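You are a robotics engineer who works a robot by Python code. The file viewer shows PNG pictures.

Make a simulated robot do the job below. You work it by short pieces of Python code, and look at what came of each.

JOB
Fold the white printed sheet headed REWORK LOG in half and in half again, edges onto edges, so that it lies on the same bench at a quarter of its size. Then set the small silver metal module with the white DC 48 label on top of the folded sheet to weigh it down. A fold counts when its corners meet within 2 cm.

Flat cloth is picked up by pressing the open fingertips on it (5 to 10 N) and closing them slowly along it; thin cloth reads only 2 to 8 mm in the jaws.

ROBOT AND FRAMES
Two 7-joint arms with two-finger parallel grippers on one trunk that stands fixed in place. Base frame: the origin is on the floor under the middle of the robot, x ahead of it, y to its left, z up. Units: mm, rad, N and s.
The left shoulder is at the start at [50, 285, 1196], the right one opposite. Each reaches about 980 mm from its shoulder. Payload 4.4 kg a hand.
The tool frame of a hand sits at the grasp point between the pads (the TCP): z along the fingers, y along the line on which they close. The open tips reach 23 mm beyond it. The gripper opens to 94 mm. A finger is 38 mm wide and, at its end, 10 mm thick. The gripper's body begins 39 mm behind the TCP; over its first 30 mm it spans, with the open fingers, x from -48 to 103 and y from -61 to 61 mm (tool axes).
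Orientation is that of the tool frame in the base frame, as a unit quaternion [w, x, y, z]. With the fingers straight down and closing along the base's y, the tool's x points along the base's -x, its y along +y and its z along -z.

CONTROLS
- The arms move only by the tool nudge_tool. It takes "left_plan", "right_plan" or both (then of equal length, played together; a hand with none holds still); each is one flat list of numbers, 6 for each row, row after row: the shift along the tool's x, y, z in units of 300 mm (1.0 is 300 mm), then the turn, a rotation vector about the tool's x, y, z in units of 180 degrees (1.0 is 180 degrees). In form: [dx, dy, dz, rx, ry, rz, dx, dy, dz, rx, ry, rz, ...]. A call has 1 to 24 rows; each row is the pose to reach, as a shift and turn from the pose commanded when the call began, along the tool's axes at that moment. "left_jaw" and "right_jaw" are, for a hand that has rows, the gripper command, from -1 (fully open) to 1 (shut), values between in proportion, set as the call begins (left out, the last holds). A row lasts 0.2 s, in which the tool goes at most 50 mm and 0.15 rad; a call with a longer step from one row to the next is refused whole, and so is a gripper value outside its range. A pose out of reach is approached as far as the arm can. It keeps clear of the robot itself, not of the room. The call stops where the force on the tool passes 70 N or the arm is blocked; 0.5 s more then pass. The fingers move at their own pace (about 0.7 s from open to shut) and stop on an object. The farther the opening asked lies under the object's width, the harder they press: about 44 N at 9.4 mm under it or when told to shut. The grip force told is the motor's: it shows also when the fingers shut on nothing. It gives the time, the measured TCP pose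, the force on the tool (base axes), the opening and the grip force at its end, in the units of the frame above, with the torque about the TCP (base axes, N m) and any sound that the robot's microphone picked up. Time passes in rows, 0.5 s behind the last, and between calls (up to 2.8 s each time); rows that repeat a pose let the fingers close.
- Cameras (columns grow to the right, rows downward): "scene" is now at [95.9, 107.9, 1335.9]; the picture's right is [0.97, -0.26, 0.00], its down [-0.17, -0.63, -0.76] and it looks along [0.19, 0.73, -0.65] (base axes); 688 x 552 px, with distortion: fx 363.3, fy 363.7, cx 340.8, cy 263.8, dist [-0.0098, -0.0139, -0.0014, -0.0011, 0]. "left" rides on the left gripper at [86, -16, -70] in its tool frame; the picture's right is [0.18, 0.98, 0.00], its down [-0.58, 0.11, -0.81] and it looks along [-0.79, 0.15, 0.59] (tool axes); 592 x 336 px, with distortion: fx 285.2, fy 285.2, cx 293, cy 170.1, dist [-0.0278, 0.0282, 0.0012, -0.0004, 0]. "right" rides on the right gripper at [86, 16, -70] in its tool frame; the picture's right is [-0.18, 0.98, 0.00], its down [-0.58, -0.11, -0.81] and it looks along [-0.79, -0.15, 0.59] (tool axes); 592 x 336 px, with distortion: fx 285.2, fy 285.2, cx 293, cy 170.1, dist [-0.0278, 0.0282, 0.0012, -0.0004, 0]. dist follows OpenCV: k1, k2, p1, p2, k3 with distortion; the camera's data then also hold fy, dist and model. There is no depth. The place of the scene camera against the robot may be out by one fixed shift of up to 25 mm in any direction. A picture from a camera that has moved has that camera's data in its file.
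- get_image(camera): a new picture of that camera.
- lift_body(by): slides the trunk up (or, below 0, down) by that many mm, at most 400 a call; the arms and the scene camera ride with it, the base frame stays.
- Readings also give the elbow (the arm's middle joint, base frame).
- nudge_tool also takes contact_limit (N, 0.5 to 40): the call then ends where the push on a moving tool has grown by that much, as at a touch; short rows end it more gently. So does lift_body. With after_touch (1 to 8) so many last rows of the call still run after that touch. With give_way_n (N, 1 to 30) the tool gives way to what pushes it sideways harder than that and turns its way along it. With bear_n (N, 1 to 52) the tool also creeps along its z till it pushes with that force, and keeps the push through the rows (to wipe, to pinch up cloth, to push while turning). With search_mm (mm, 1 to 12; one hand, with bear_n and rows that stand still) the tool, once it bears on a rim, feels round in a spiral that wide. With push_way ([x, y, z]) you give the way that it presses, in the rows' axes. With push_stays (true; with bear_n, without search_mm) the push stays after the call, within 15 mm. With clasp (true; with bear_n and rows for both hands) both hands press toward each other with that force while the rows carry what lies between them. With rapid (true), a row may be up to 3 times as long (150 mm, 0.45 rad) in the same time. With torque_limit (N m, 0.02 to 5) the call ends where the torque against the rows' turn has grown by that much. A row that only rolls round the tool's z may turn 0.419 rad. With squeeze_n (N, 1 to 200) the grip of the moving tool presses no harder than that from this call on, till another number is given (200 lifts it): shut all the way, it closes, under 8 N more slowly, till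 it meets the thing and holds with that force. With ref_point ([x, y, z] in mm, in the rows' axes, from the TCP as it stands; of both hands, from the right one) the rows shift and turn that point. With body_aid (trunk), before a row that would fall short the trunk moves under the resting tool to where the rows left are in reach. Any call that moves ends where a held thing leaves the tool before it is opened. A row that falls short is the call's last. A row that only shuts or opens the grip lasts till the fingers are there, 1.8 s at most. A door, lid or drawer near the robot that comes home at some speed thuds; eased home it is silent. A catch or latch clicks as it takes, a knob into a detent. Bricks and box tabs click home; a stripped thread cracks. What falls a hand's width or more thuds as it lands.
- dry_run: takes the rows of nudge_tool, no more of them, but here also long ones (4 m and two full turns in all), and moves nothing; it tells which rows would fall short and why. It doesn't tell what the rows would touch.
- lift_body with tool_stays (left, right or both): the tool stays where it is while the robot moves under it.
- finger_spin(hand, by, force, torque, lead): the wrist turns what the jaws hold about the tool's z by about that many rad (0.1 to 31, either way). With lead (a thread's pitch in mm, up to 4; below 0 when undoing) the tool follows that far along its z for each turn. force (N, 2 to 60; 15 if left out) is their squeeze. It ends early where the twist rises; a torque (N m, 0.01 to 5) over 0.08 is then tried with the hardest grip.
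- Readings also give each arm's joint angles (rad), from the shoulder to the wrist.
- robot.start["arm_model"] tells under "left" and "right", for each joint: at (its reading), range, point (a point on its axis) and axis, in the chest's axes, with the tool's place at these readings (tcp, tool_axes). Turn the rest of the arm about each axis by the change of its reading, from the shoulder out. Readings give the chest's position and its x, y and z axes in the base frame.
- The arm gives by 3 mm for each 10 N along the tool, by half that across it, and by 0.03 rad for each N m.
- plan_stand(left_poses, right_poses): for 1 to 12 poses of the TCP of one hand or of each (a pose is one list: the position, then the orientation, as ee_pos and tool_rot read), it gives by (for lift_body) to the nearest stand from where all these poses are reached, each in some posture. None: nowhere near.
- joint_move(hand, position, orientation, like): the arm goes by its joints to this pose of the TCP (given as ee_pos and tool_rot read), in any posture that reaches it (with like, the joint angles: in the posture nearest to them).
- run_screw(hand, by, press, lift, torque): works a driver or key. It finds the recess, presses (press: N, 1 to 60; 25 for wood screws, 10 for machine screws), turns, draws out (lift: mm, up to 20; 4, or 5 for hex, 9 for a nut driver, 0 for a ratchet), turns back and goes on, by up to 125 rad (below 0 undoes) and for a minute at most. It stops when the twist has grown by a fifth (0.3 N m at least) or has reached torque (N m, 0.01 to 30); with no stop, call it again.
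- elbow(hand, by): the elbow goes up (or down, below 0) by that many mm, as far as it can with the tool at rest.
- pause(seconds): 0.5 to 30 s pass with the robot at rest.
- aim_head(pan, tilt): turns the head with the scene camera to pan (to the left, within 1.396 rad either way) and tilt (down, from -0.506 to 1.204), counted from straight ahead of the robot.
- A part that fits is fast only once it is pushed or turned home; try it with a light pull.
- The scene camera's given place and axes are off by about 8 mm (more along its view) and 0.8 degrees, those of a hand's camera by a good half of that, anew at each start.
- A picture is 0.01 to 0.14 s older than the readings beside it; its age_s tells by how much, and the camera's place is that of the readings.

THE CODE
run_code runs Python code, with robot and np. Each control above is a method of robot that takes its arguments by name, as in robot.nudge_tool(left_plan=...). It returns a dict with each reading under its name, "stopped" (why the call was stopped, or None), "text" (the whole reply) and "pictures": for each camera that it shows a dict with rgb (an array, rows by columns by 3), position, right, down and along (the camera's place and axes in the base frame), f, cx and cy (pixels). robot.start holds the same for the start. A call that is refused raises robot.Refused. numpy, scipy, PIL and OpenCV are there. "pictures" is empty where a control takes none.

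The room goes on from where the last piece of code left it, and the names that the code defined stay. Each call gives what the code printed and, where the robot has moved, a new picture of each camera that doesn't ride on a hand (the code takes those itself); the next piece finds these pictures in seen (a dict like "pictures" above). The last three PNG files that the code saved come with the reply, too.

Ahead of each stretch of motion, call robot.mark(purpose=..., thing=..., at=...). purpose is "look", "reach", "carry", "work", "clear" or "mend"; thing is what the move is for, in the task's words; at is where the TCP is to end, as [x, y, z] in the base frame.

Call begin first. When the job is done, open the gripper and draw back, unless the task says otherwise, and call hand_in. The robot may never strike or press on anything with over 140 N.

Request:
begin()

```text
The code runs in /workdir/runs/start0.
time_s: 0.0
left_ee_pos: [423.4, 449.0, 1125.3]
left_tool_rot: [0.0, 0.0, 1.0, 0.0]
left_force: [0.0, 0.4, 1.1]
left_torque: [0.02, 0.01, 0.0]
left_opening: 94.1
left_finger_force: 0.0
left_joint angles: [0.749, 1.285, -0.377, 2.171, 1.614, -2.009, 0.766]
left_elbow: [151.3, 685.6, 1114.2]
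right_ee_pos: [576.5, 12.7, 1111.0]
right_tool_rot: [0.001, 0.0, 1.0, 0.0]
right_force: [-0.1, -0.6, 0.4]
right_torque: [0.0, 0.01, 0.01]
right_opening: 94.2
right_finger_force: 0.1
right_joint angles: [1.485, 0.218, -1.278, 1.569, -1.658, 1.845, -1.815]
right_elbow: [464.0, -356.6, 1168.7]
trunk travel left (down, up): [-275.0, 288.0]
chest position: [-0.4, 0.1, 1196.2]
chest axes: [[1.0, 0.0, 0.0], [0.0, 1.0, 0.0], [0.0, 0.0, 1.0]]
head pan, tilt: [1.312, 0.709]
at 0 s; pictures: scene
```

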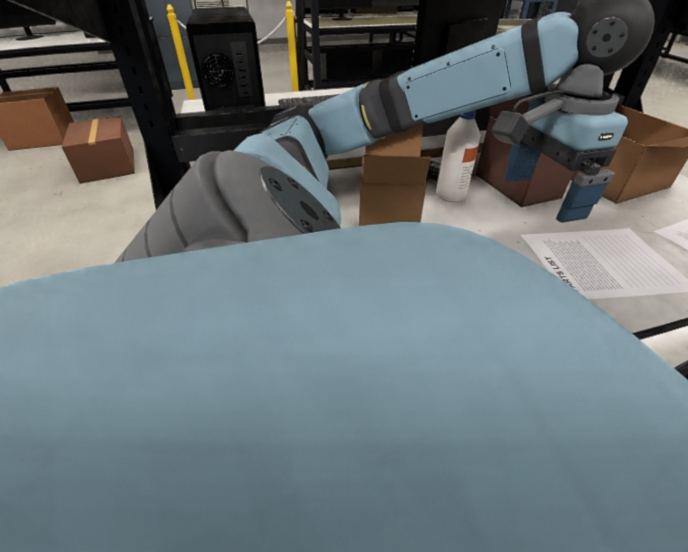

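```python
from PIL import Image
print(robot.start.keys())
print(robot.start['arm_model'])
def save(p,name,scale=1):
    im=Image.fromarray(p['rgb'])
    if scale!=1: im=im.resize((int(im.width*scale),int(im.height*scale)),Image.LANCZOS)
    im.save(name)
L=robot.get_image(camera='left'); R=robot.get_image(camera='right')
print(L.keys(), L['text'])
save(L['pictures']['left'],'l.png',2); save(R['pictures']['right'],'r.png',2)
robot.mark(purpose='look',thing='bench with the REWORK LOG sheet',at=[423,449,1125])
r=robot.aim_head(pan=0.45,tilt=0.7)
print(r['text'])
```

```text
dict_keys(['stopped', 'text', 'time_s', 'left_ee_pos', 'left_tool_rot', 'left_force', 'left_torque', 'left_opening', 'left_finger_force', 'left_joint angles', 'left_elbow', 'right_ee_pos', 'right_tool_rot', 'right_force', 'right_torque', 'right_opening', 'right_finger_force', 'right_joint angles', 'right_elbow', 'trunk travel left (down, up)', 'chest position', 'chest axes', 'head pan, tilt', 'pictures', 'arm_model'])
{'left': {'at': [0.74787, 1.28456, -0.37769, 2.17067, 1.6146, -2.00922, 0.76585], 'range': [[-1.15192, 2.96706], [-0.40143, 2.56563], [-2.56563, 2.56563], [0.03491, 2.51327], [-2.86234, 2.86234], [-2.00713, 2.00713], [-3.00197, 3.00197]], 'point': [[50.0, 209.4, 0.0], [50.0, 285.0, 0.0], [74.2, 405.9, -26.1], [149.1, 685.8, -79.5], [246.2, 620.2, -24.3], [423.7, 449.5, 91.2], [423.7, 449.5, 36.2]], 'axis': [[0.0, -1.0, 0.0], [0.7331, 0.0, 0.6801], [-0.192, -0.9593, 0.2069], [0.3361, -0.2624, -0.9045], [-0.6526, 0.6275, -0.4246], [-0.6931, -0.7209, 0.0], [0.0, 0.0, 1.0]], 'slides': [False, False, False, False, False, False, False], 'tcp': [423.7, 449.5, -70.8], 'tool_axes': [[-1.0, -0.0001, 0.0], [-0.0001, 1.0, 0.0], [0.0, 0.0, -1.0]]}, 'right': {'at': [1.48528, 0.21747, -1.27758, 1.56818,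 -1.65824, 1.84411, -1.81497], 'range': [[-1.15192, 2.96706], [-0.40143, 2.56563], [-2.56563, 2.56563], [0.03491, 2.51327], [-2.86234, 2.86234], [-2.00713, 2.00713], [-3.00197, 3.00197]], 'point': [[50.0, -209.4, 0.0], [50.0, -285.0, 0.0], [172.6, -312.2, -10.5], [463.2, -356.9, -29.6], [512.5, -241.7, 3.3], [575.9, 12.4, 76.7], [575.9, 12.4, 21.7]], 'axis': [[0.0, -1.0, 0.0], [-0.0854, 0.0, -0.9963], [0.9729, -0.2157, -0.0834], [0.0196, -0.2822, 0.9592], [0.233, 0.9342, 0.2701], [-0.9703, 0.242, 0.0], [0.0, 0.0, -1.0]], 'slides': [False, False, False, False, False, False, False], 'tcp': [575.9, 12.4, -85.3], 'tool_axes': [[-1.0, 0.0001, 0.0], [0.0001, 1.0, 0.0], [0.0, 0.0, -1.0]]}}
dict_keys(['stopped', 'text', 'taken', 'pictures']) taken
time_s: 1.6
left_ee_pos: [423.4, 449.0, 1125.4]
left_tool_rot: [0.0, 0.0, 1.0, 0.0]
left_force: [-0.4, 0.3, 0.3]
left_torque: [0.02, 0.03, 0.01]
left_opening: 94.1
left_finger_force: 0.1
left_joint angles: [0.749, 1.285, -0.377, 2.171, 1.614, -2.009, 0.766]
left_elbow: [151.3, 685.6, 1114.2]
right_ee_pos: [576.5, 12.7, 1111.0]
right_tool_rot: [0.001, 0.0, 1.0, 0.0]
right_force: [0.3, -0.3, 0.5]
right_torque: [0.0, 0.02, 0.01]
right_opening: 94.2
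right_finger_force: 0.2
right_joint angles: [1.485, 0.218, -1.278, 1.569, -1.658, 1.845, -1.815]
right_elbow: [464.0, -356.6, 1168.7]
trunk travel left (down, up): [-275.0, 288.0]
chest position: [-0.4, 0.1, 1196.2]
chest axes: [[1.0, 0.0, 0.0], [0.0, 1.0, 0.0], [0.0, 0.0, 1.0]]
head pan, tilt: [0.45, 0.698]
at 2 s; pictures: scene, l.png, r.png
```

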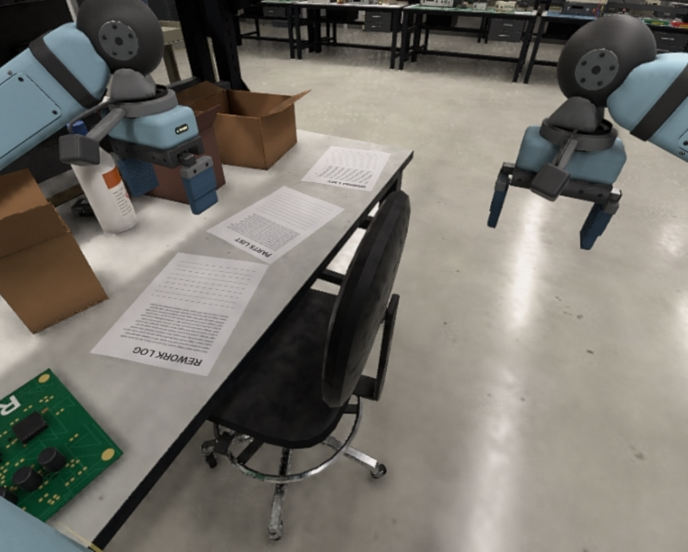

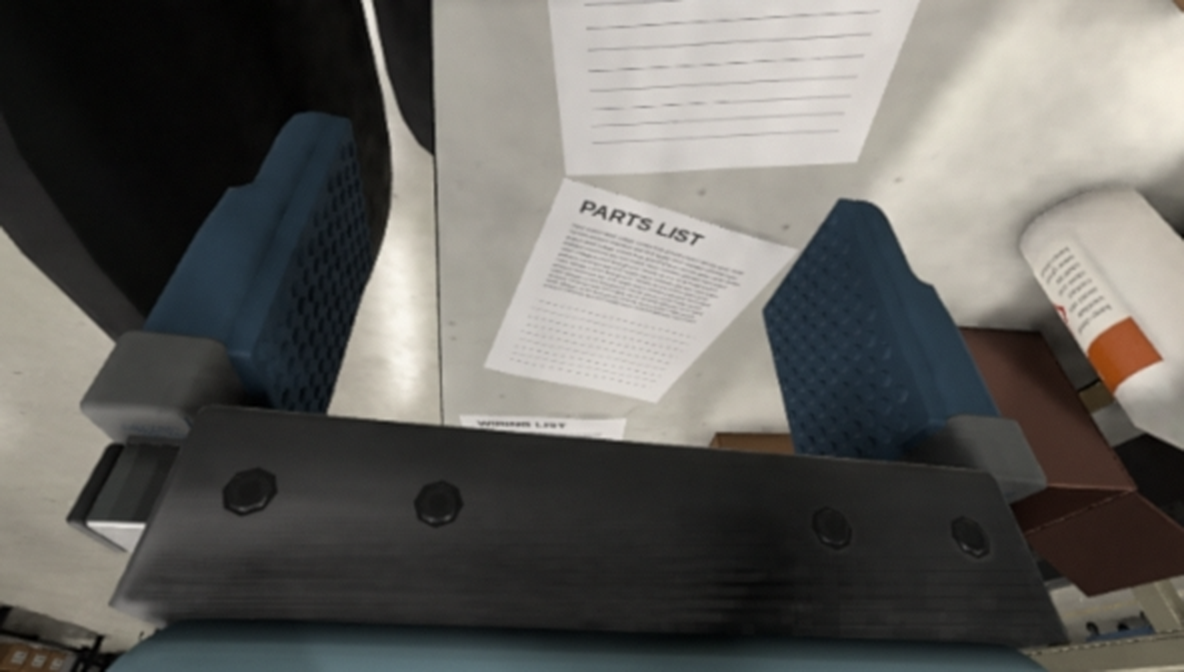

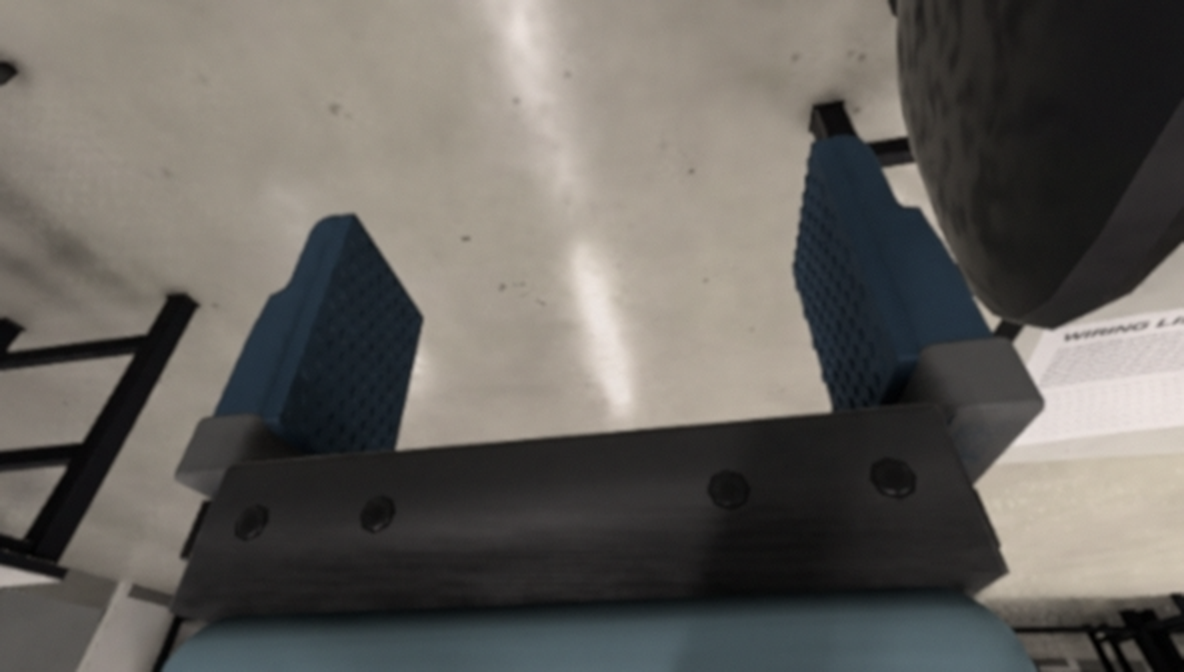

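```python
import cv2, pickle
S0=robot.start['pictures']['scene']; S1=seen['scene']
L0=L['pictures']['left']; R0=R['pictures']['right']
for p in (S0,S1,L0,R0): print({k:v for k,v in p.items() if k!='rgb'})
save(S1,'s1.png',2)
robot.mark(purpose='look',thing='DC 48 module',at=[423,449,1125])
r=robot.aim_head(pan=0.95,tilt=0.95)
S2=robot.get_image(camera='scene')['pictures']['scene']
save(S2,'s2.png',2)
```

```text
{'position': array([  95.9,  107.9, 1335.9]), 'right': array([ 0.9668, -0.2553,  0.    ]), 'down': array([-0.1661, -0.6288, -0.7596]), 'along': array([ 0.194 ,  0.7344, -0.6504]), 'f': 363.3, 'cx': 340.8, 'cy': 263.8, 'fy': 363.7, 'dist': array([-0.0098, -0.0139, -0.0014, -0.0011,  0.    ]), 'model': 'radial', 'age_s': 0.03}
{'position': array([ 168.4,   48.8, 1337. ]), 'right': array([ 0.435 , -0.9004,  0.    ]), 'down': array([-0.5793, -0.2798, -0.7655]), 'along': array([ 0.6893,  0.333 , -0.6434]), 'f': 363.3, 'cx': 340.8, 'cy': 263.8, 'fy': 363.7, 'dist': array([-0.0098, -0.0139, -0.0014, -0.0011,  0.    ]), 'model': 'radial', 'age_s': 0.032}
{'position': array([ 337.5,  432.8, 1195.2]), 'right': array([-1.851e-01,  9.827e-01,  4.000e-04]), 'down': array([0.5817, 0.1092, 0.806 ]), 'along': array([ 0.792 ,  0.1494, -0.5919]), 'f': 285.2, 'cx': 293.0, 'cy': 170.1, 'fy': 285.2, 'dist': array([-0.0278,  0.0282,  0.0012, -0.0004,  0.    ]), 'model': 'radial', 'age_s': 0.026}
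{'position': array([ 490.4,   26.9, 1179.6]), 'right': array([ 1.838e-01,  9.830e-01, -1.000e-04]), 'down': array([ 0.5823, -0.1089,  0.8056]), 'along': array([ 0.7919, -0.1481, -0.5924]), 'f': 285.2, 'cx': 293.0, 'cy': 170.1, 'fy': 285.2, 'dist': array([-0.0278,  0.0282,  0.0012, -0.0004,  0.    ]), 'model': 'radial', 'age_s': 0.03}
at 3 s; pictures: scene, s1.png, s2.png
```

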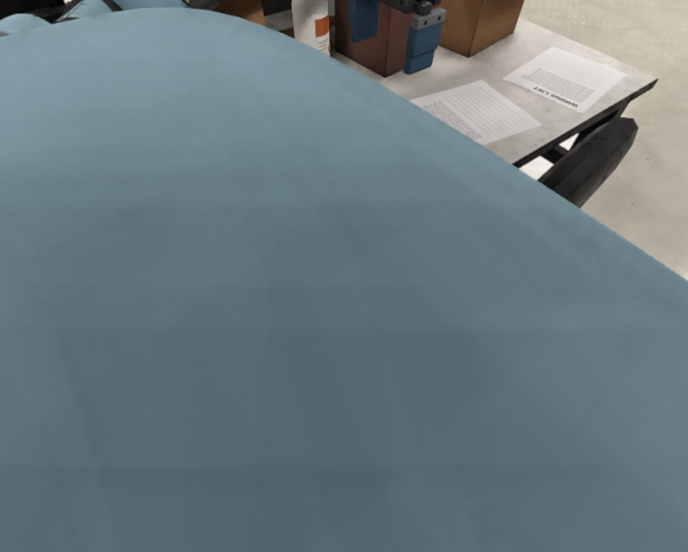

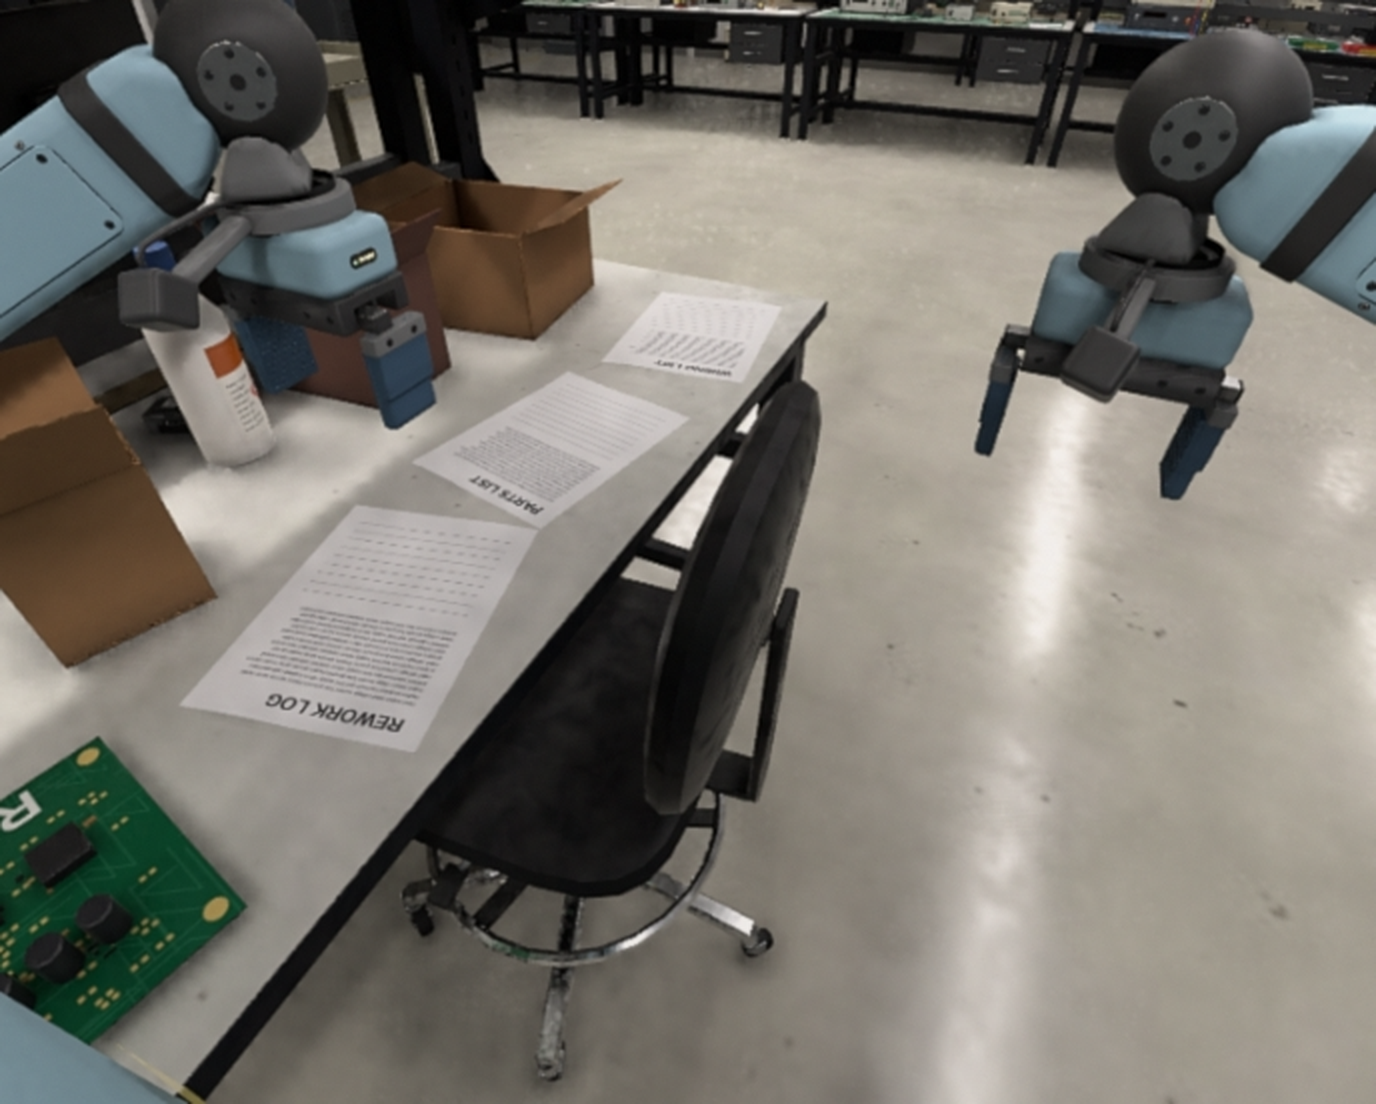

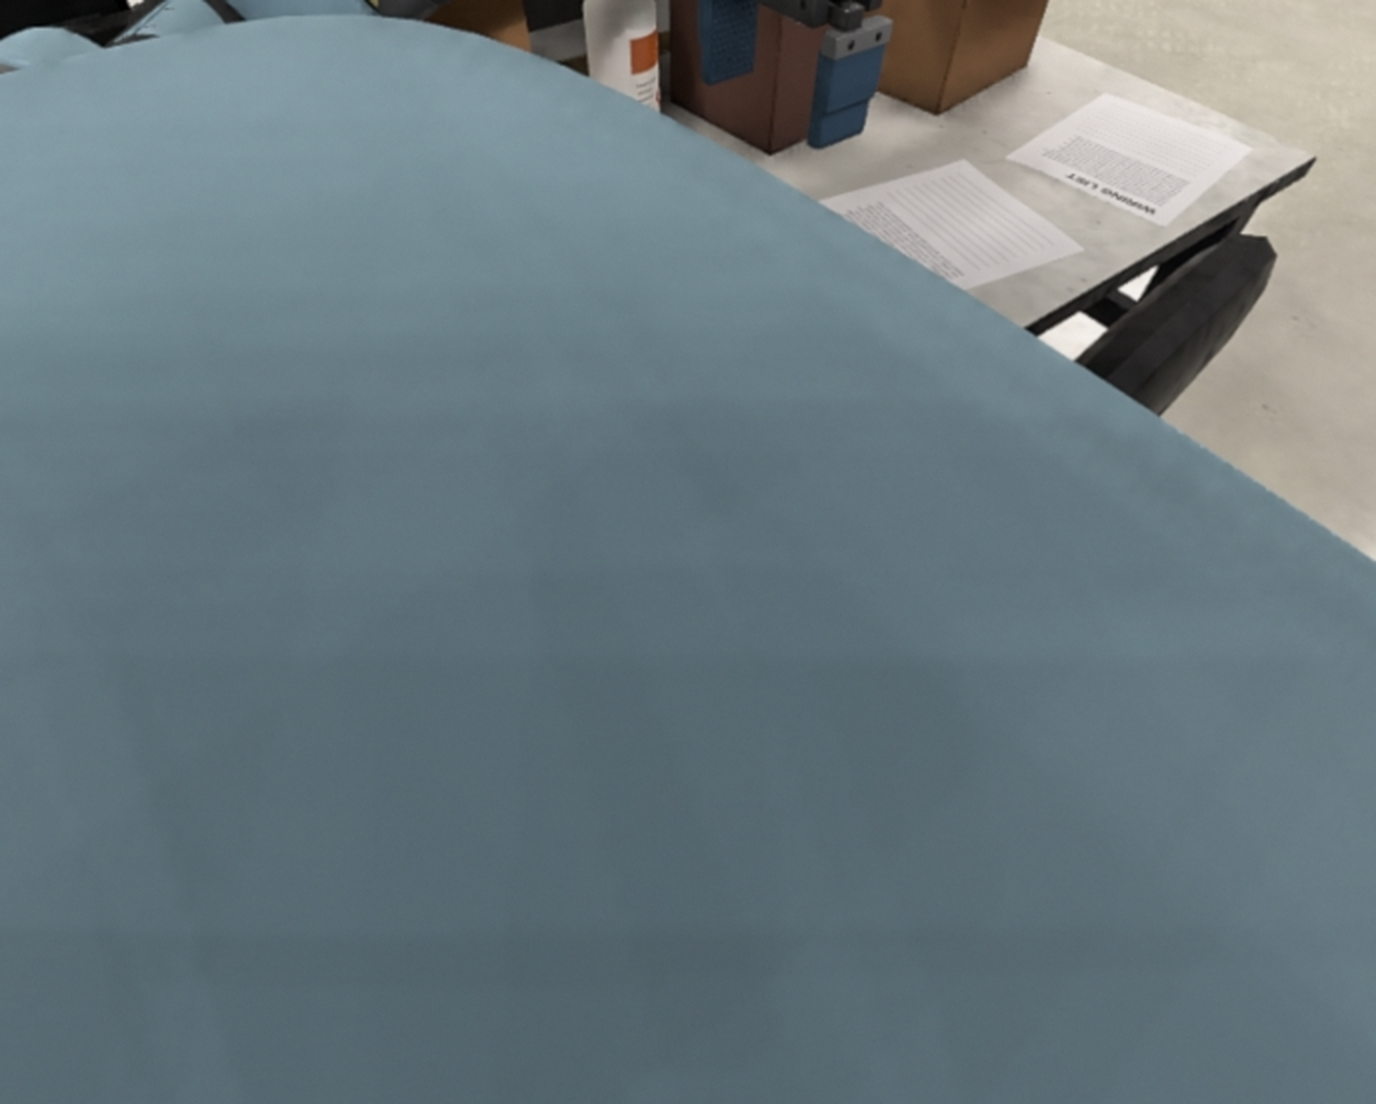

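```python
def ray(p,u,v):
    K=np.array([[p['f'],0,p['cx']],[0,p['fy'],p['cy']],[0,0,1.]])
    x,y=cv2.undistortPoints(np.array([[[u,v]]],float),K,np.array(p['dist'])).ravel()
    d=p['right']*x+p['down']*y+p['along']; return d/np.linalg.norm(d)
def onz(p,u,v,z):
    d=ray(p,u,v); return p['position']+d*(z-p['position'][2])/d[2]
def proj(p,X):
    X=np.atleast_2d(np.array(X,float))-p['position']
    C=np.c_[X@p['right'],X@p['down'],X@p['along']]
    K=np.array([[p['f'],0,p['cx']],[0,p['fy'],p['cy']],[0,0,1.]])
    return cv2.projectPoints(C,np.zeros(3),np.zeros(3),K,np.array(p['dist']))[0].reshape(-1,2)
def tri(*obs):
    A=np.zeros((3,3));b=np.zeros(3)
    for p,u,v in obs:
        d=ray(p,u,v);M=np.eye(3)-np.outer(d,d);A+=M;b+=M@p['position']
    X=np.linalg.solve(A,b)
    return X,[np.round(proj(p,X)[0]-[u,v],1) for p,u,v in obs]
print(tri((S1,268,265),(L0,283,87.5)))
print(tri((S1,177.5,252.5),(L0,428.5,80.5)))
print(tri((S1,344.5,208.5),(L0,242.5,182.5)))
print(tri((S1,284,185.5),(L0,327.5,200.5)))
print(tri((S1,207,231),(L0,399,124),(S0,521,234)))
for z in (850,870,890,900):
    c=np.array([onz(S1,*q,z) for q in [(90,352.5),(207.5,375.5),(268,265),(177.5,252.5)]])
    print(z,c.round(0),np.linalg.norm(c-np.roll(c,1,0),axis=1))
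def crop(p,box,name,s=4):
    im=Image.fromarray(p['rgb']).crop(box); im.resize((im.width*s,im.height*s),Image.BICUBIC).save(name)
crop(S1,(0,350,200,552),'c1.png',5)
save(S0,'s0.png',2)
```

```text
(array([651.64480312, 471.01283904, 800.96352765]), [array([-2.6,  4.2]), array([-2.1,  6.3])])
(array([605.07934738, 712.77921355, 786.12222799]), [array([-5.6,  4.1]), array([-6.7,  7.7])])
(array([954.41011331, 418.61823051, 799.02923661]), [array([-0.5,  2.4]), array([-0.2,  2.6])])
(array([1027.07916966,  664.5683092 ,  780.79432203]), [array([-0.2,  1.4]), array([-0. ,  1.5])])
(array([712.42257936, 708.69138154, 792.41667374]), [array([-3.6,  0.8]), array([-6.7,  8.5]), array([-5.1,  3. ])])
850 [[311. 570. 850.]
 [363. 369. 850.]
 [621. 435. 850.]
 [570. 636. 850.]] [267.4740734  207.51677828 266.7055714  206.71521305]
870 [[305. 548. 870.]
 [355. 356. 870.]
 [602. 419. 870.]
 [554. 611. 870.]] [256.48951186 198.99452866 255.75257052 198.22588191]
890 [[299. 527. 890.]
 [347. 343. 890.]
 [584. 403. 890.]
 [537. 587. 890.]] [245.50495032 190.47227904 244.79956964 189.73655078]
900 [[296. 516. 900.]
 [343. 336. 900.]
 [574. 395. 900.]
 [529. 575. 900.]] [240.01266956 186.21115423 239.3230692  185.49188522]
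at 3 s; pictures: c1.png, s0.png
```

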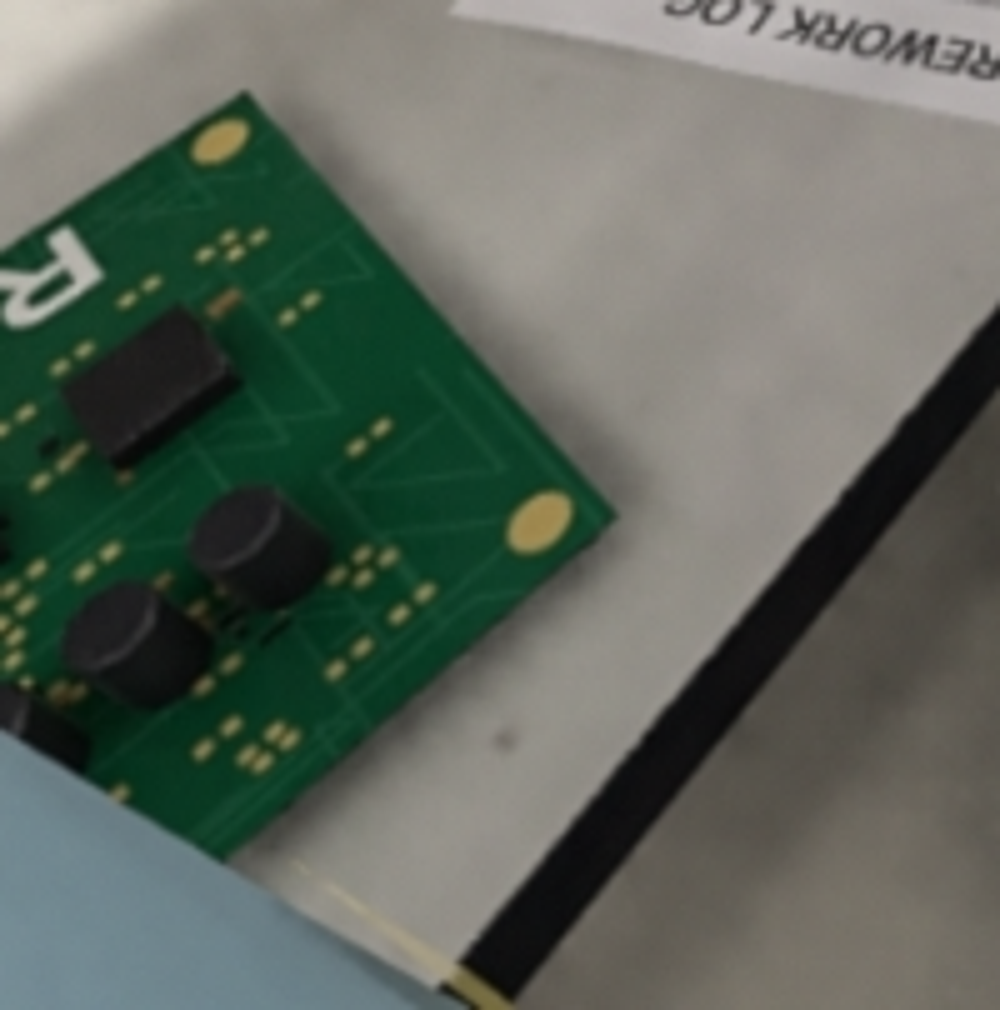

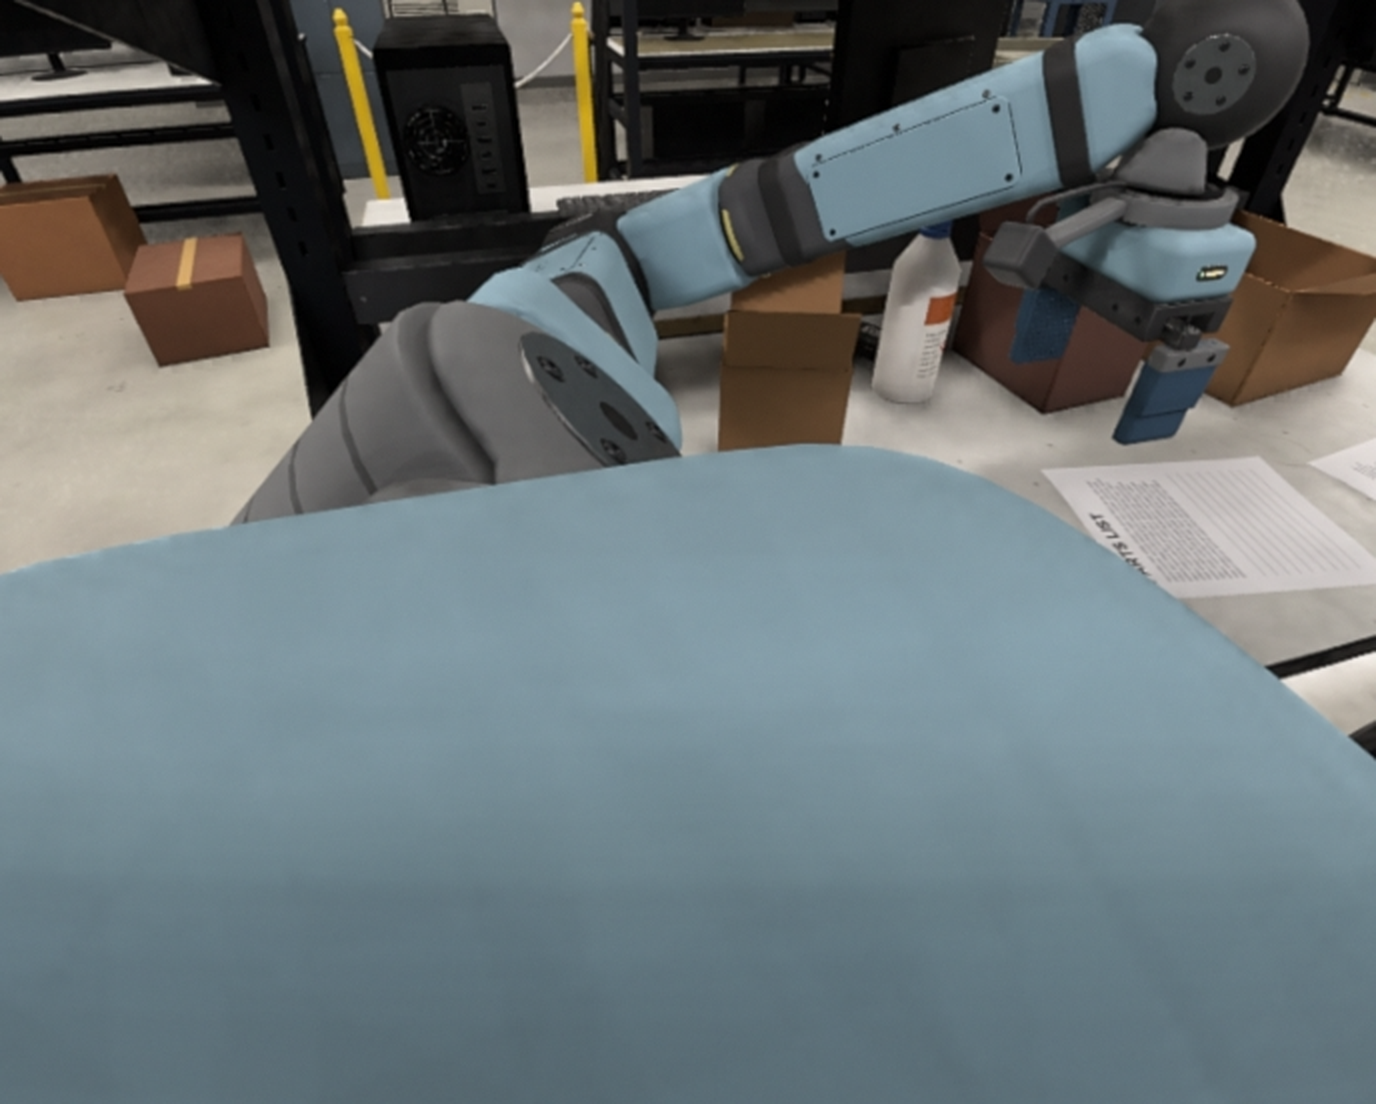

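```python
robot.mark(purpose='look',thing='DC 48 module',at=[423,449,1125])
r=robot.aim_head(pan=0.62,tilt=0.72)
S3=robot.get_image(camera='scene')['pictures']['scene']
print(S3['position'],S2['position'])
save(S3,'s3.png',2)
```

```text
[ 157.5   64.2 1334.3] [ 121.8   76.  1311.1]
at 4 s; pictures: scene, s3.png
```

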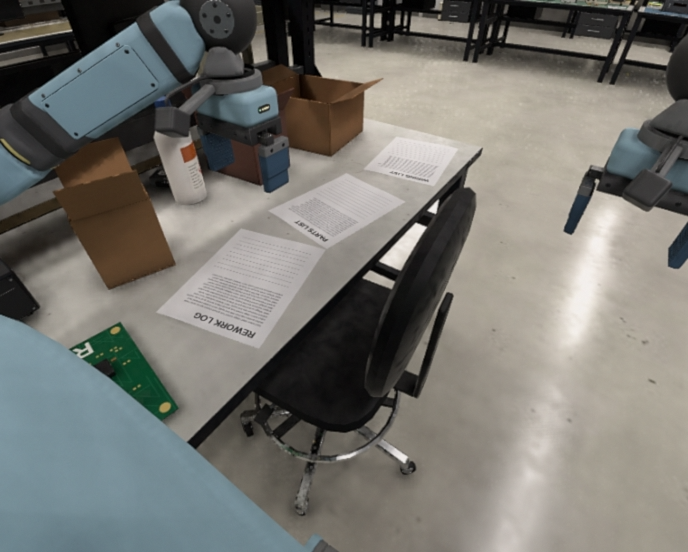

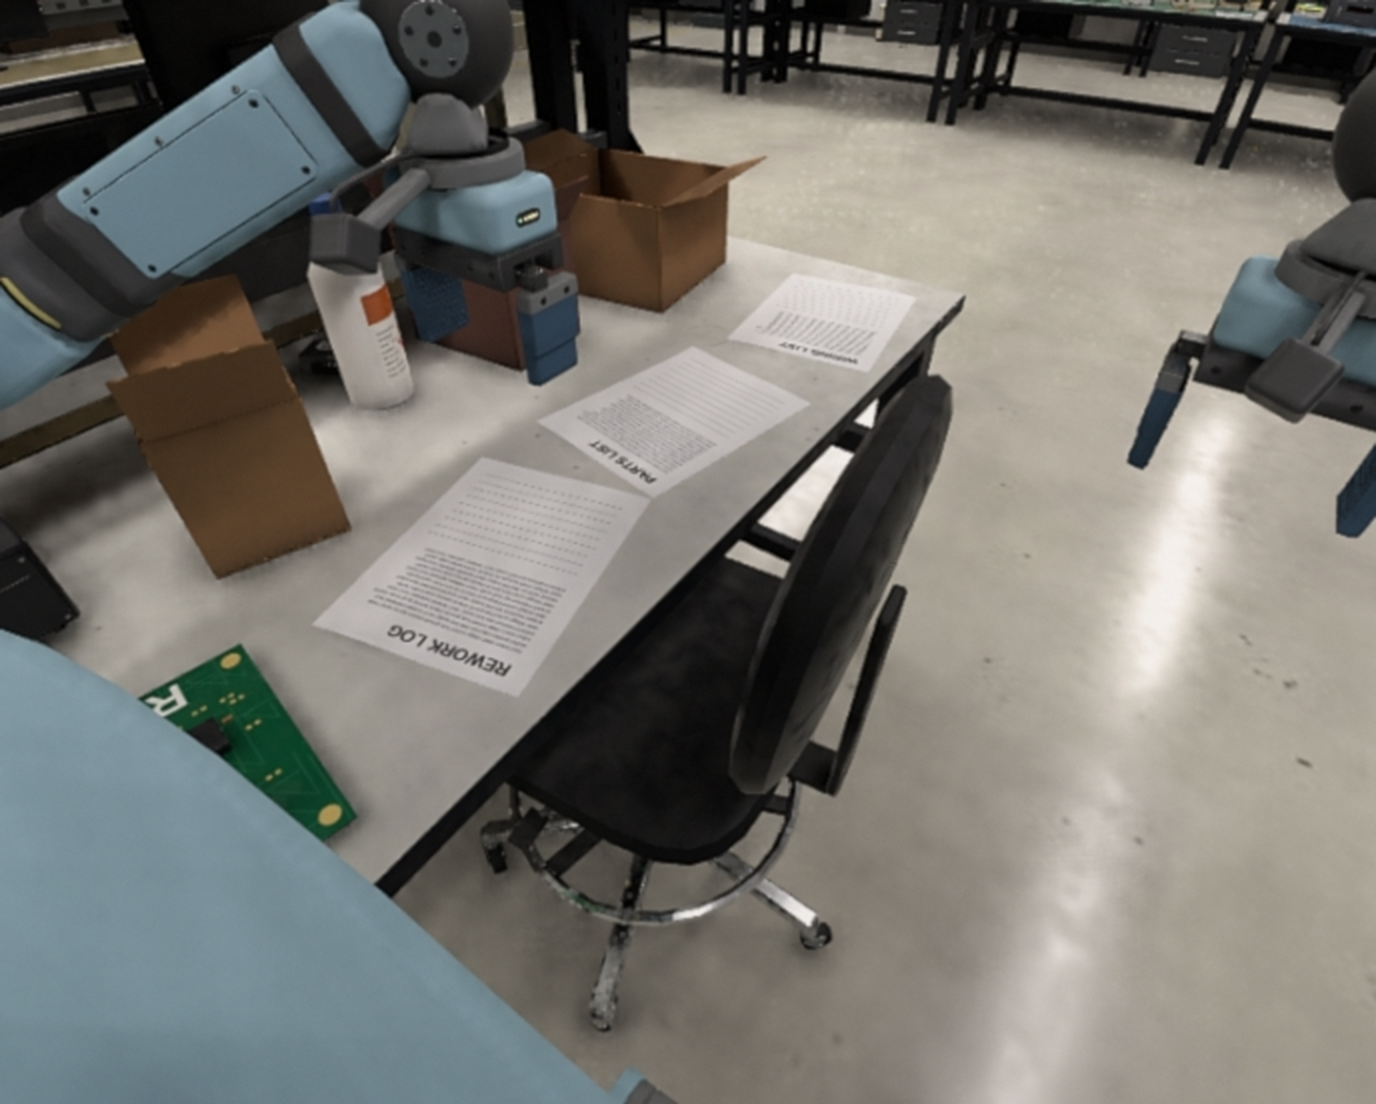

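```python
def ortho(p,z,x0,x1,y0,y1,res=1.0,grid=100):
    # picture: up=+x, left=+y
    xs=np.arange(x1,x0,-res); ys=np.arange(y1,y0,-res)
    X,Y=np.meshgrid(xs,ys,indexing='ij')
    P=np.c_[X.ravel(),Y.ravel(),np.full(X.size,z)]-p['position']
    a=P@p['along']; x=P@p['right']/a; y=P@p['down']/a
    k1,k2,p1,p2,_=p['dist']; r2=x*x+y*y; f=1+k1*r2+k2*r2*r2
    u=p['f']*(x*f+2*p1*x*y+p2*(r2+2*x*x))+p['cx']; v=p['fy']*(y*f+p1*(r2+2*y*y)+2*p2*x*y)+p['cy']
    bad=(a<=0)|(r2>2.2); u[bad]=-10
    im=cv2.remap(p['rgb'],u.reshape(X.shape).astype('f4'),v.reshape(X.shape).astype('f4'),cv2.INTER_CUBIC).copy()
    if grid:
        for gx in np.arange(np.ceil(x0/grid)*grid,x1,grid):
            r_=int(round((x1-gx)/res)); im[min(r_,im.shape[0]-1),::3]=(255,0,0); cv2.putText(im,str(int(gx)),(2,r_-2),0,0.4,(255,255,0),1)
        for gy in np.arange(np.ceil(y0/grid)*grid,y1,grid):
            c_=int(round((y1-gy)/res)); im[::3,min(c_,im.shape[1]-1)]=(255,0,0); cv2.putText(im,str(int(gy)),(c_+2,12),0,0.4,(255,255,0),1)
    return im
Image.fromarray(ortho(S3,825,-100,1100,100,1200)).save('o3.png')
crop(S3,(120,140,220,220),'c3.png',8)
crop(S0,(400,130,500,220),'c0.png',8)
```

```text
at 4 s; pictures: o3.png, c3.png, c0.png
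```

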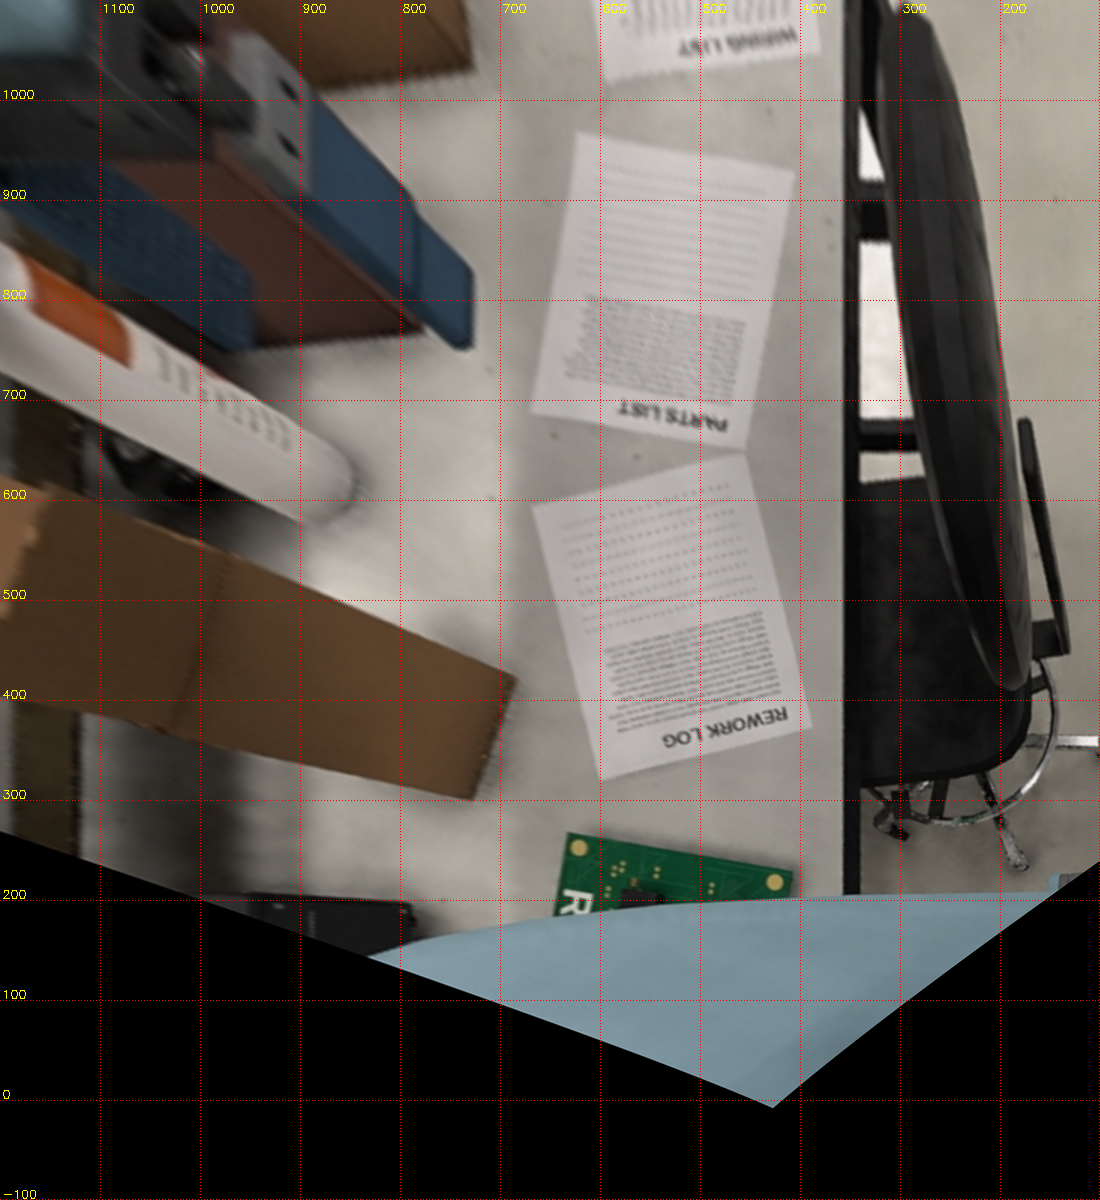

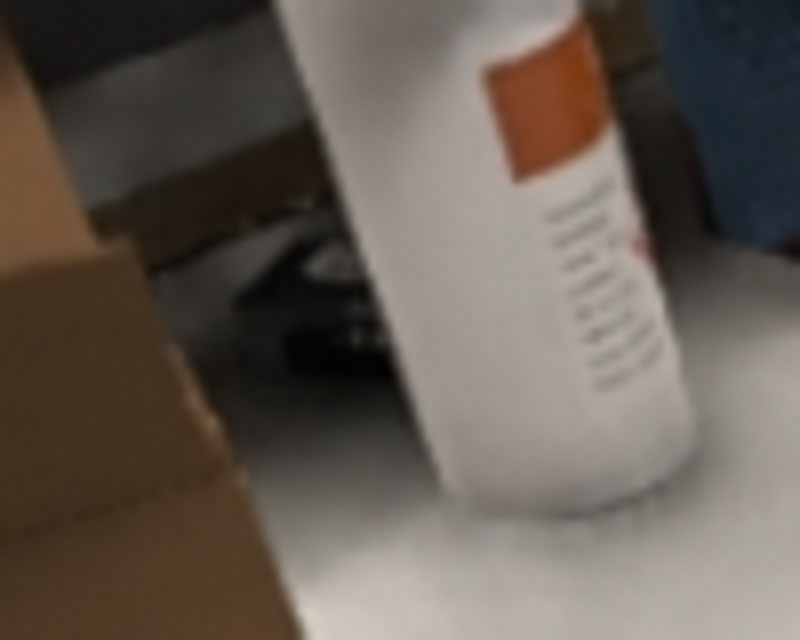

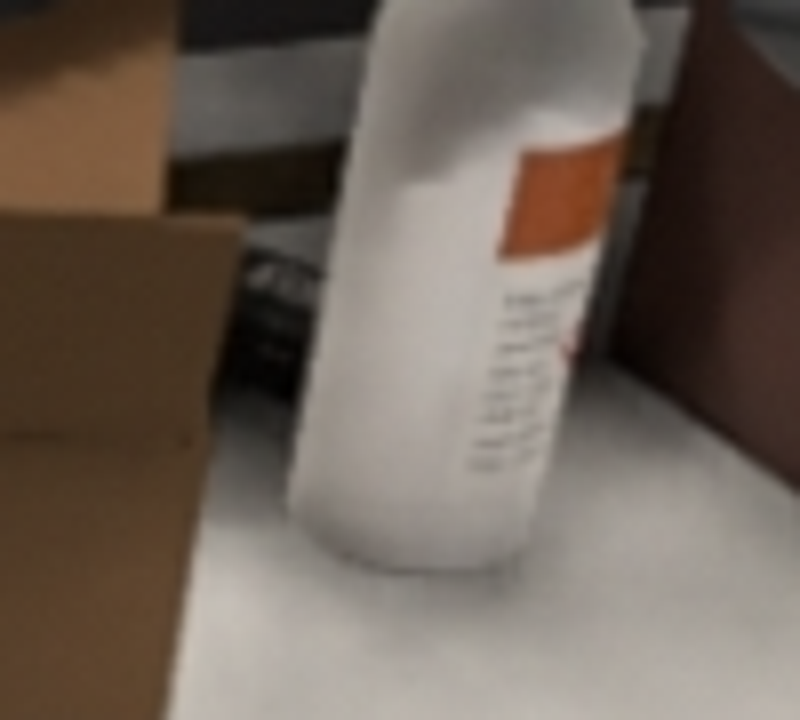

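```python
robot.mark(purpose='look',thing='shelf over the bench and DC 48 module',at=[423,449,1125])
r=robot.aim_head(pan=0.95,tilt=0.25)
S4=robot.get_image(camera='scene')['pictures']['scene']
print(S4['position'])
save(S4,'s4.png',2)
```

```text
[ 142.   103.7 1391.5]
at 5 s; pictures: scene, s4.png
```

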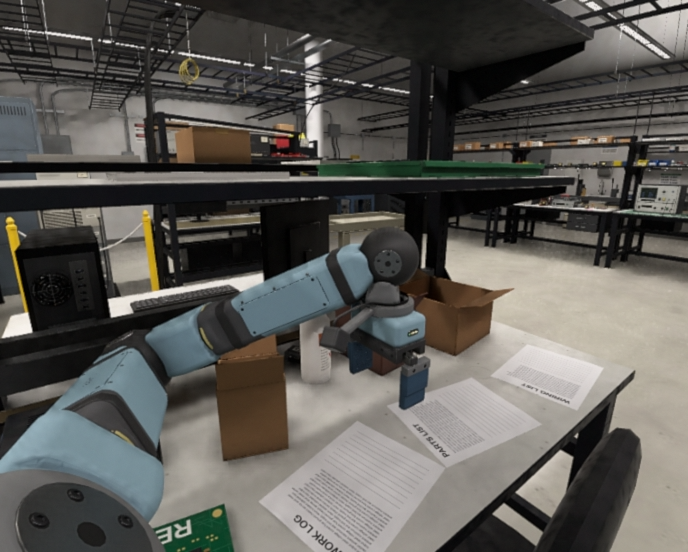

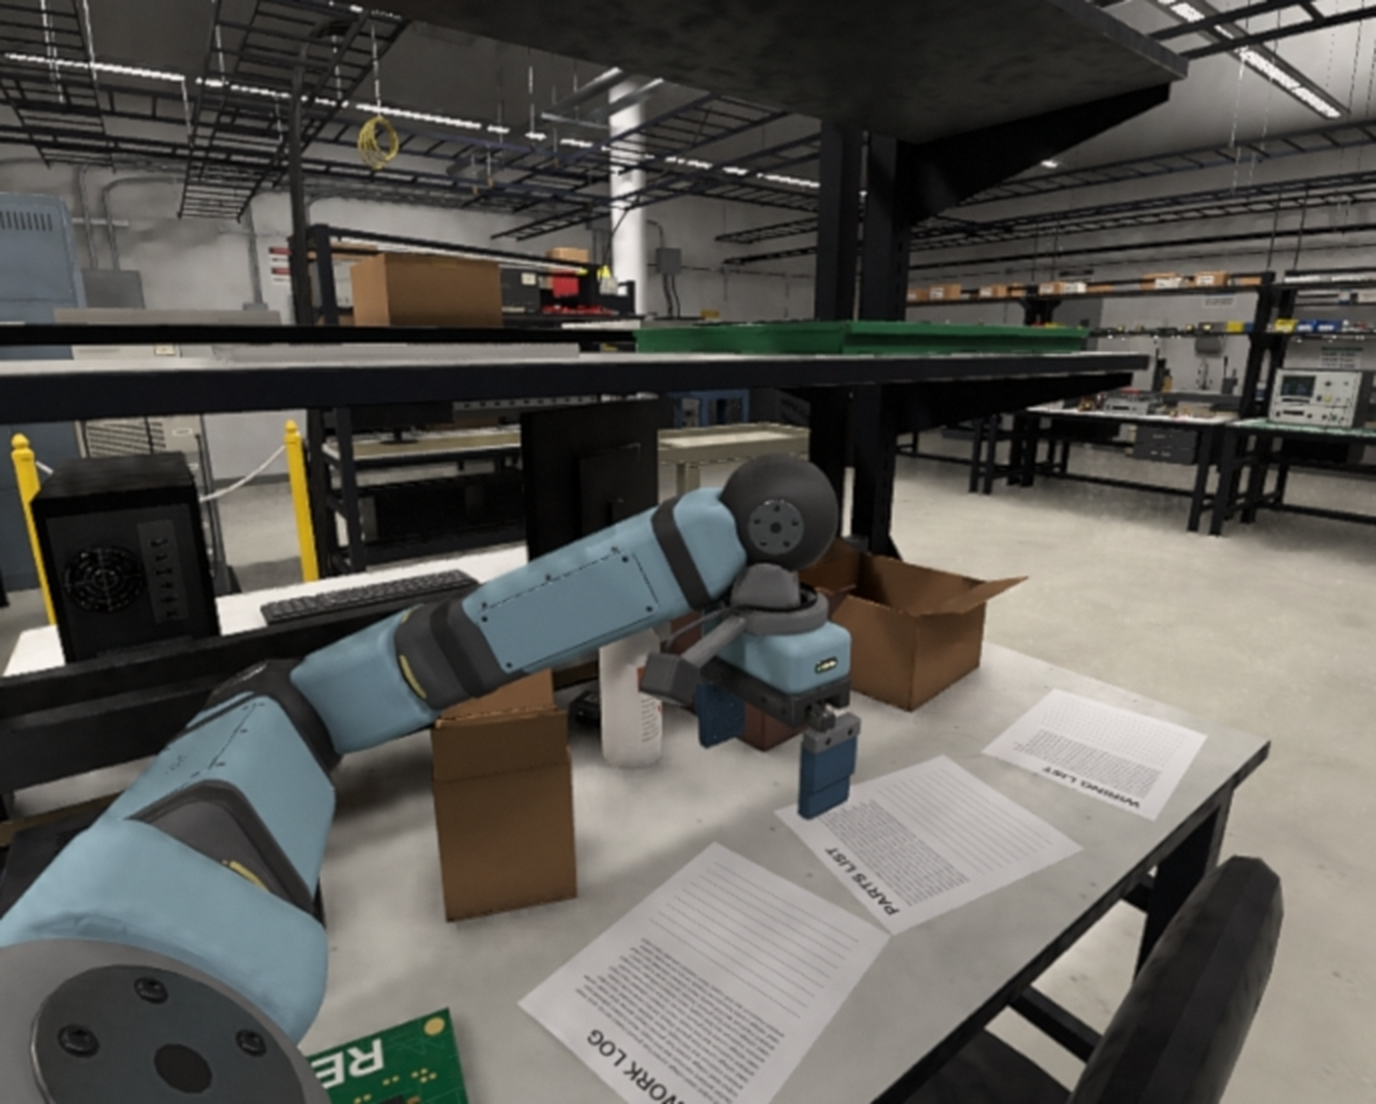

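```python
crop(S4,(260,310,360,400),'c4.png',8)
zb=825
bc=onz(S4,635,371,zb); print('bench corner',bc, onz(S3,482,149,zb))
d=ray(S4,574,180); print('shelf corner',S4['position']+d*(bc[0]-S4['position'][0])/d[0])
for y in (600,650,700,750):
    for uv in [(574,178),(574,184),(0,188),(0,211)]:
        d=ray(S4,*uv); print(y,uv,(S4['position']+d*(y-S4['position'][1])/d[1]).round(0),end=' | ')
    print()
print('box base',onz(S4,223.5,460,zb),onz(S4,288,448,zb))
def above(p,u,v,xy):
    d=ray(p,u,v); t=np.dot(np.array(xy)-p['position'][:2],d[:2])/np.dot(d[:2],d[:2]); return p['position']+d*t
print('box top',above(S4,285,378,onz(S4,288,448,zb)[:2]),'flap',tri((S4,283.5,355),(S3,136,169),(S0,429.5,157)),tri((S4,215,363),(S3,54,191),(S0,362,156)))
print('chair top', tri((S4,622,429),(S3,467,188),(S1,402,190)))
print('bottle', onz(S4,316,383,zb))
print('thing',onz(S4,292,361,zb))
from scipy.spatial.transform import Rotation as Rot
AM=robot.start['arm_model']
def fk(hand,q,chest=np.array([-0.4,0.1,1196.2])):
    m=AM[hand]; R=np.eye(3); t=np.zeros(3); pts=[];axs=[]
    for i in range(7):
        p=np.array(m['point'][i]); a=np.array(m['axis'][i]); a=a/np.linalg.norm(a)
        pts.append(R@p+t+chest); axs.append(R@a)
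        Ri=Rot.from_rotvec(a*(q[i]-m['at'][i])).as_matrix()
        t=t+R@(p-Ri@p); R=R@Ri
    return R@np.array(m['tcp'])+t+chest, R@np.array(m['tool_axes']).T, np.array(pts), np.array(axs)
print(fk('left',robot.start['left_joint angles']))
```

```text
bench corner [1391.08715709  358.35117738  825.        ] [1367.13095835  351.0886083   825.        ]
shelf corner [1391.08715709  608.4160087  1364.4686309 ]
600 (574, 178) [1368.  600. 1371.] | 600 (574, 184) [1374.  600. 1353.] | 600 (0, 188) [  78.  600. 1376.] | 600 (0, 211) [  74.  600. 1353.] | 
650 (574, 178) [1492.  650. 1369.] | 650 (574, 184) [1499.  650. 1349.] | 650 (0, 188) [  71.  650. 1374.] | 650 (0, 211) [  67.  650. 1349.] | 
700 (574, 178) [1615.  700. 1367.] | 700 (574, 184) [1623.  700. 1345.] | 700 (0, 188) [  65.  700. 1372.] | 700 (0, 211) [  60.  700. 1345.] | 
750 (574, 178) [1739.  750. 1365.] | 750 (574, 184) [1747.  750. 1341.] | 750 (0, 188) [  58.  750. 1371.] | 750 (0, 211) [  53.  750. 1341.] | 
box base [304.88935673 736.37444169 825.        ] [426.91299312 690.34400853 825.        ]
box top [427.15748105 690.2251431  991.8176117 ] flap (array([ 427.53992705,  697.86176542, 1039.38450443]), [array([-1.1, -0.2]), array([ 0.2, -0.9]), array([0.6, 1.1])]) (array([ 313.88759796,  766.35777287, 1026.42987016]), [array([-0.7,  0.4]), array([ 0.7, -0.7]), array([0.1, 0.2])])
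chair top (array([952.55441887, 263.80677264, 899.06236154]), [array([ 2.4, -1.1]), array([-0.3,  0.4]), array([-1.3,  0.9])])
bottle [603.97524408 862.79016884 825.        ]
thing [ 607.51311157 1007.52049439  825.        ]
(array([ 423.36889973,  449.73438012, 1126.09858175]), array([[-9.99996882e-01, -6.49115858e-04,  2.41356074e-03],
       [-6.47813038e-04,  9.99999649e-01,  5.40534371e-04],
       [-2.41391076e-03,  5.38969149e-04, -9.99996941e-01]]), array([[  49.6       ,  209.5       , 1196.2       ],
       [  49.6       ,  285.1       , 1196.2       ],
       [  73.79325204,  406.01564914, 1170.16632281],
       [ 148.66504652,  685.95887449, 1116.95368356],
       [ 245.67062034,  620.35616523, 1172.3162448 ],
       [ 422.97790289,  449.64681356, 1288.09808624],
       [ 423.11064873,  449.67654295, 1233.09825447]]), array([[ 0.00000000e+00, -1.00000000e+00,  0.00000000e+00],
       [ 7.32341411e-01,  0.00000000e+00,  6.80937631e-01],
       [-1.91953138e-01, -9.59458595e-01,  2.06381192e-01],
       [ 3.37846872e-01, -2.62087540e-01, -9.03974343e-01],
       [-6.51914937e-01,  6.27556887e-01, -4.25651580e-01],
       [-6.92780961e-01, -7.21145123e-01, -2.06187896e-03],
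       [-2.41356074e-03, -5.40534371e-04,  9.99996941e-01]]))
at 5 s; pictures: c4.png
```

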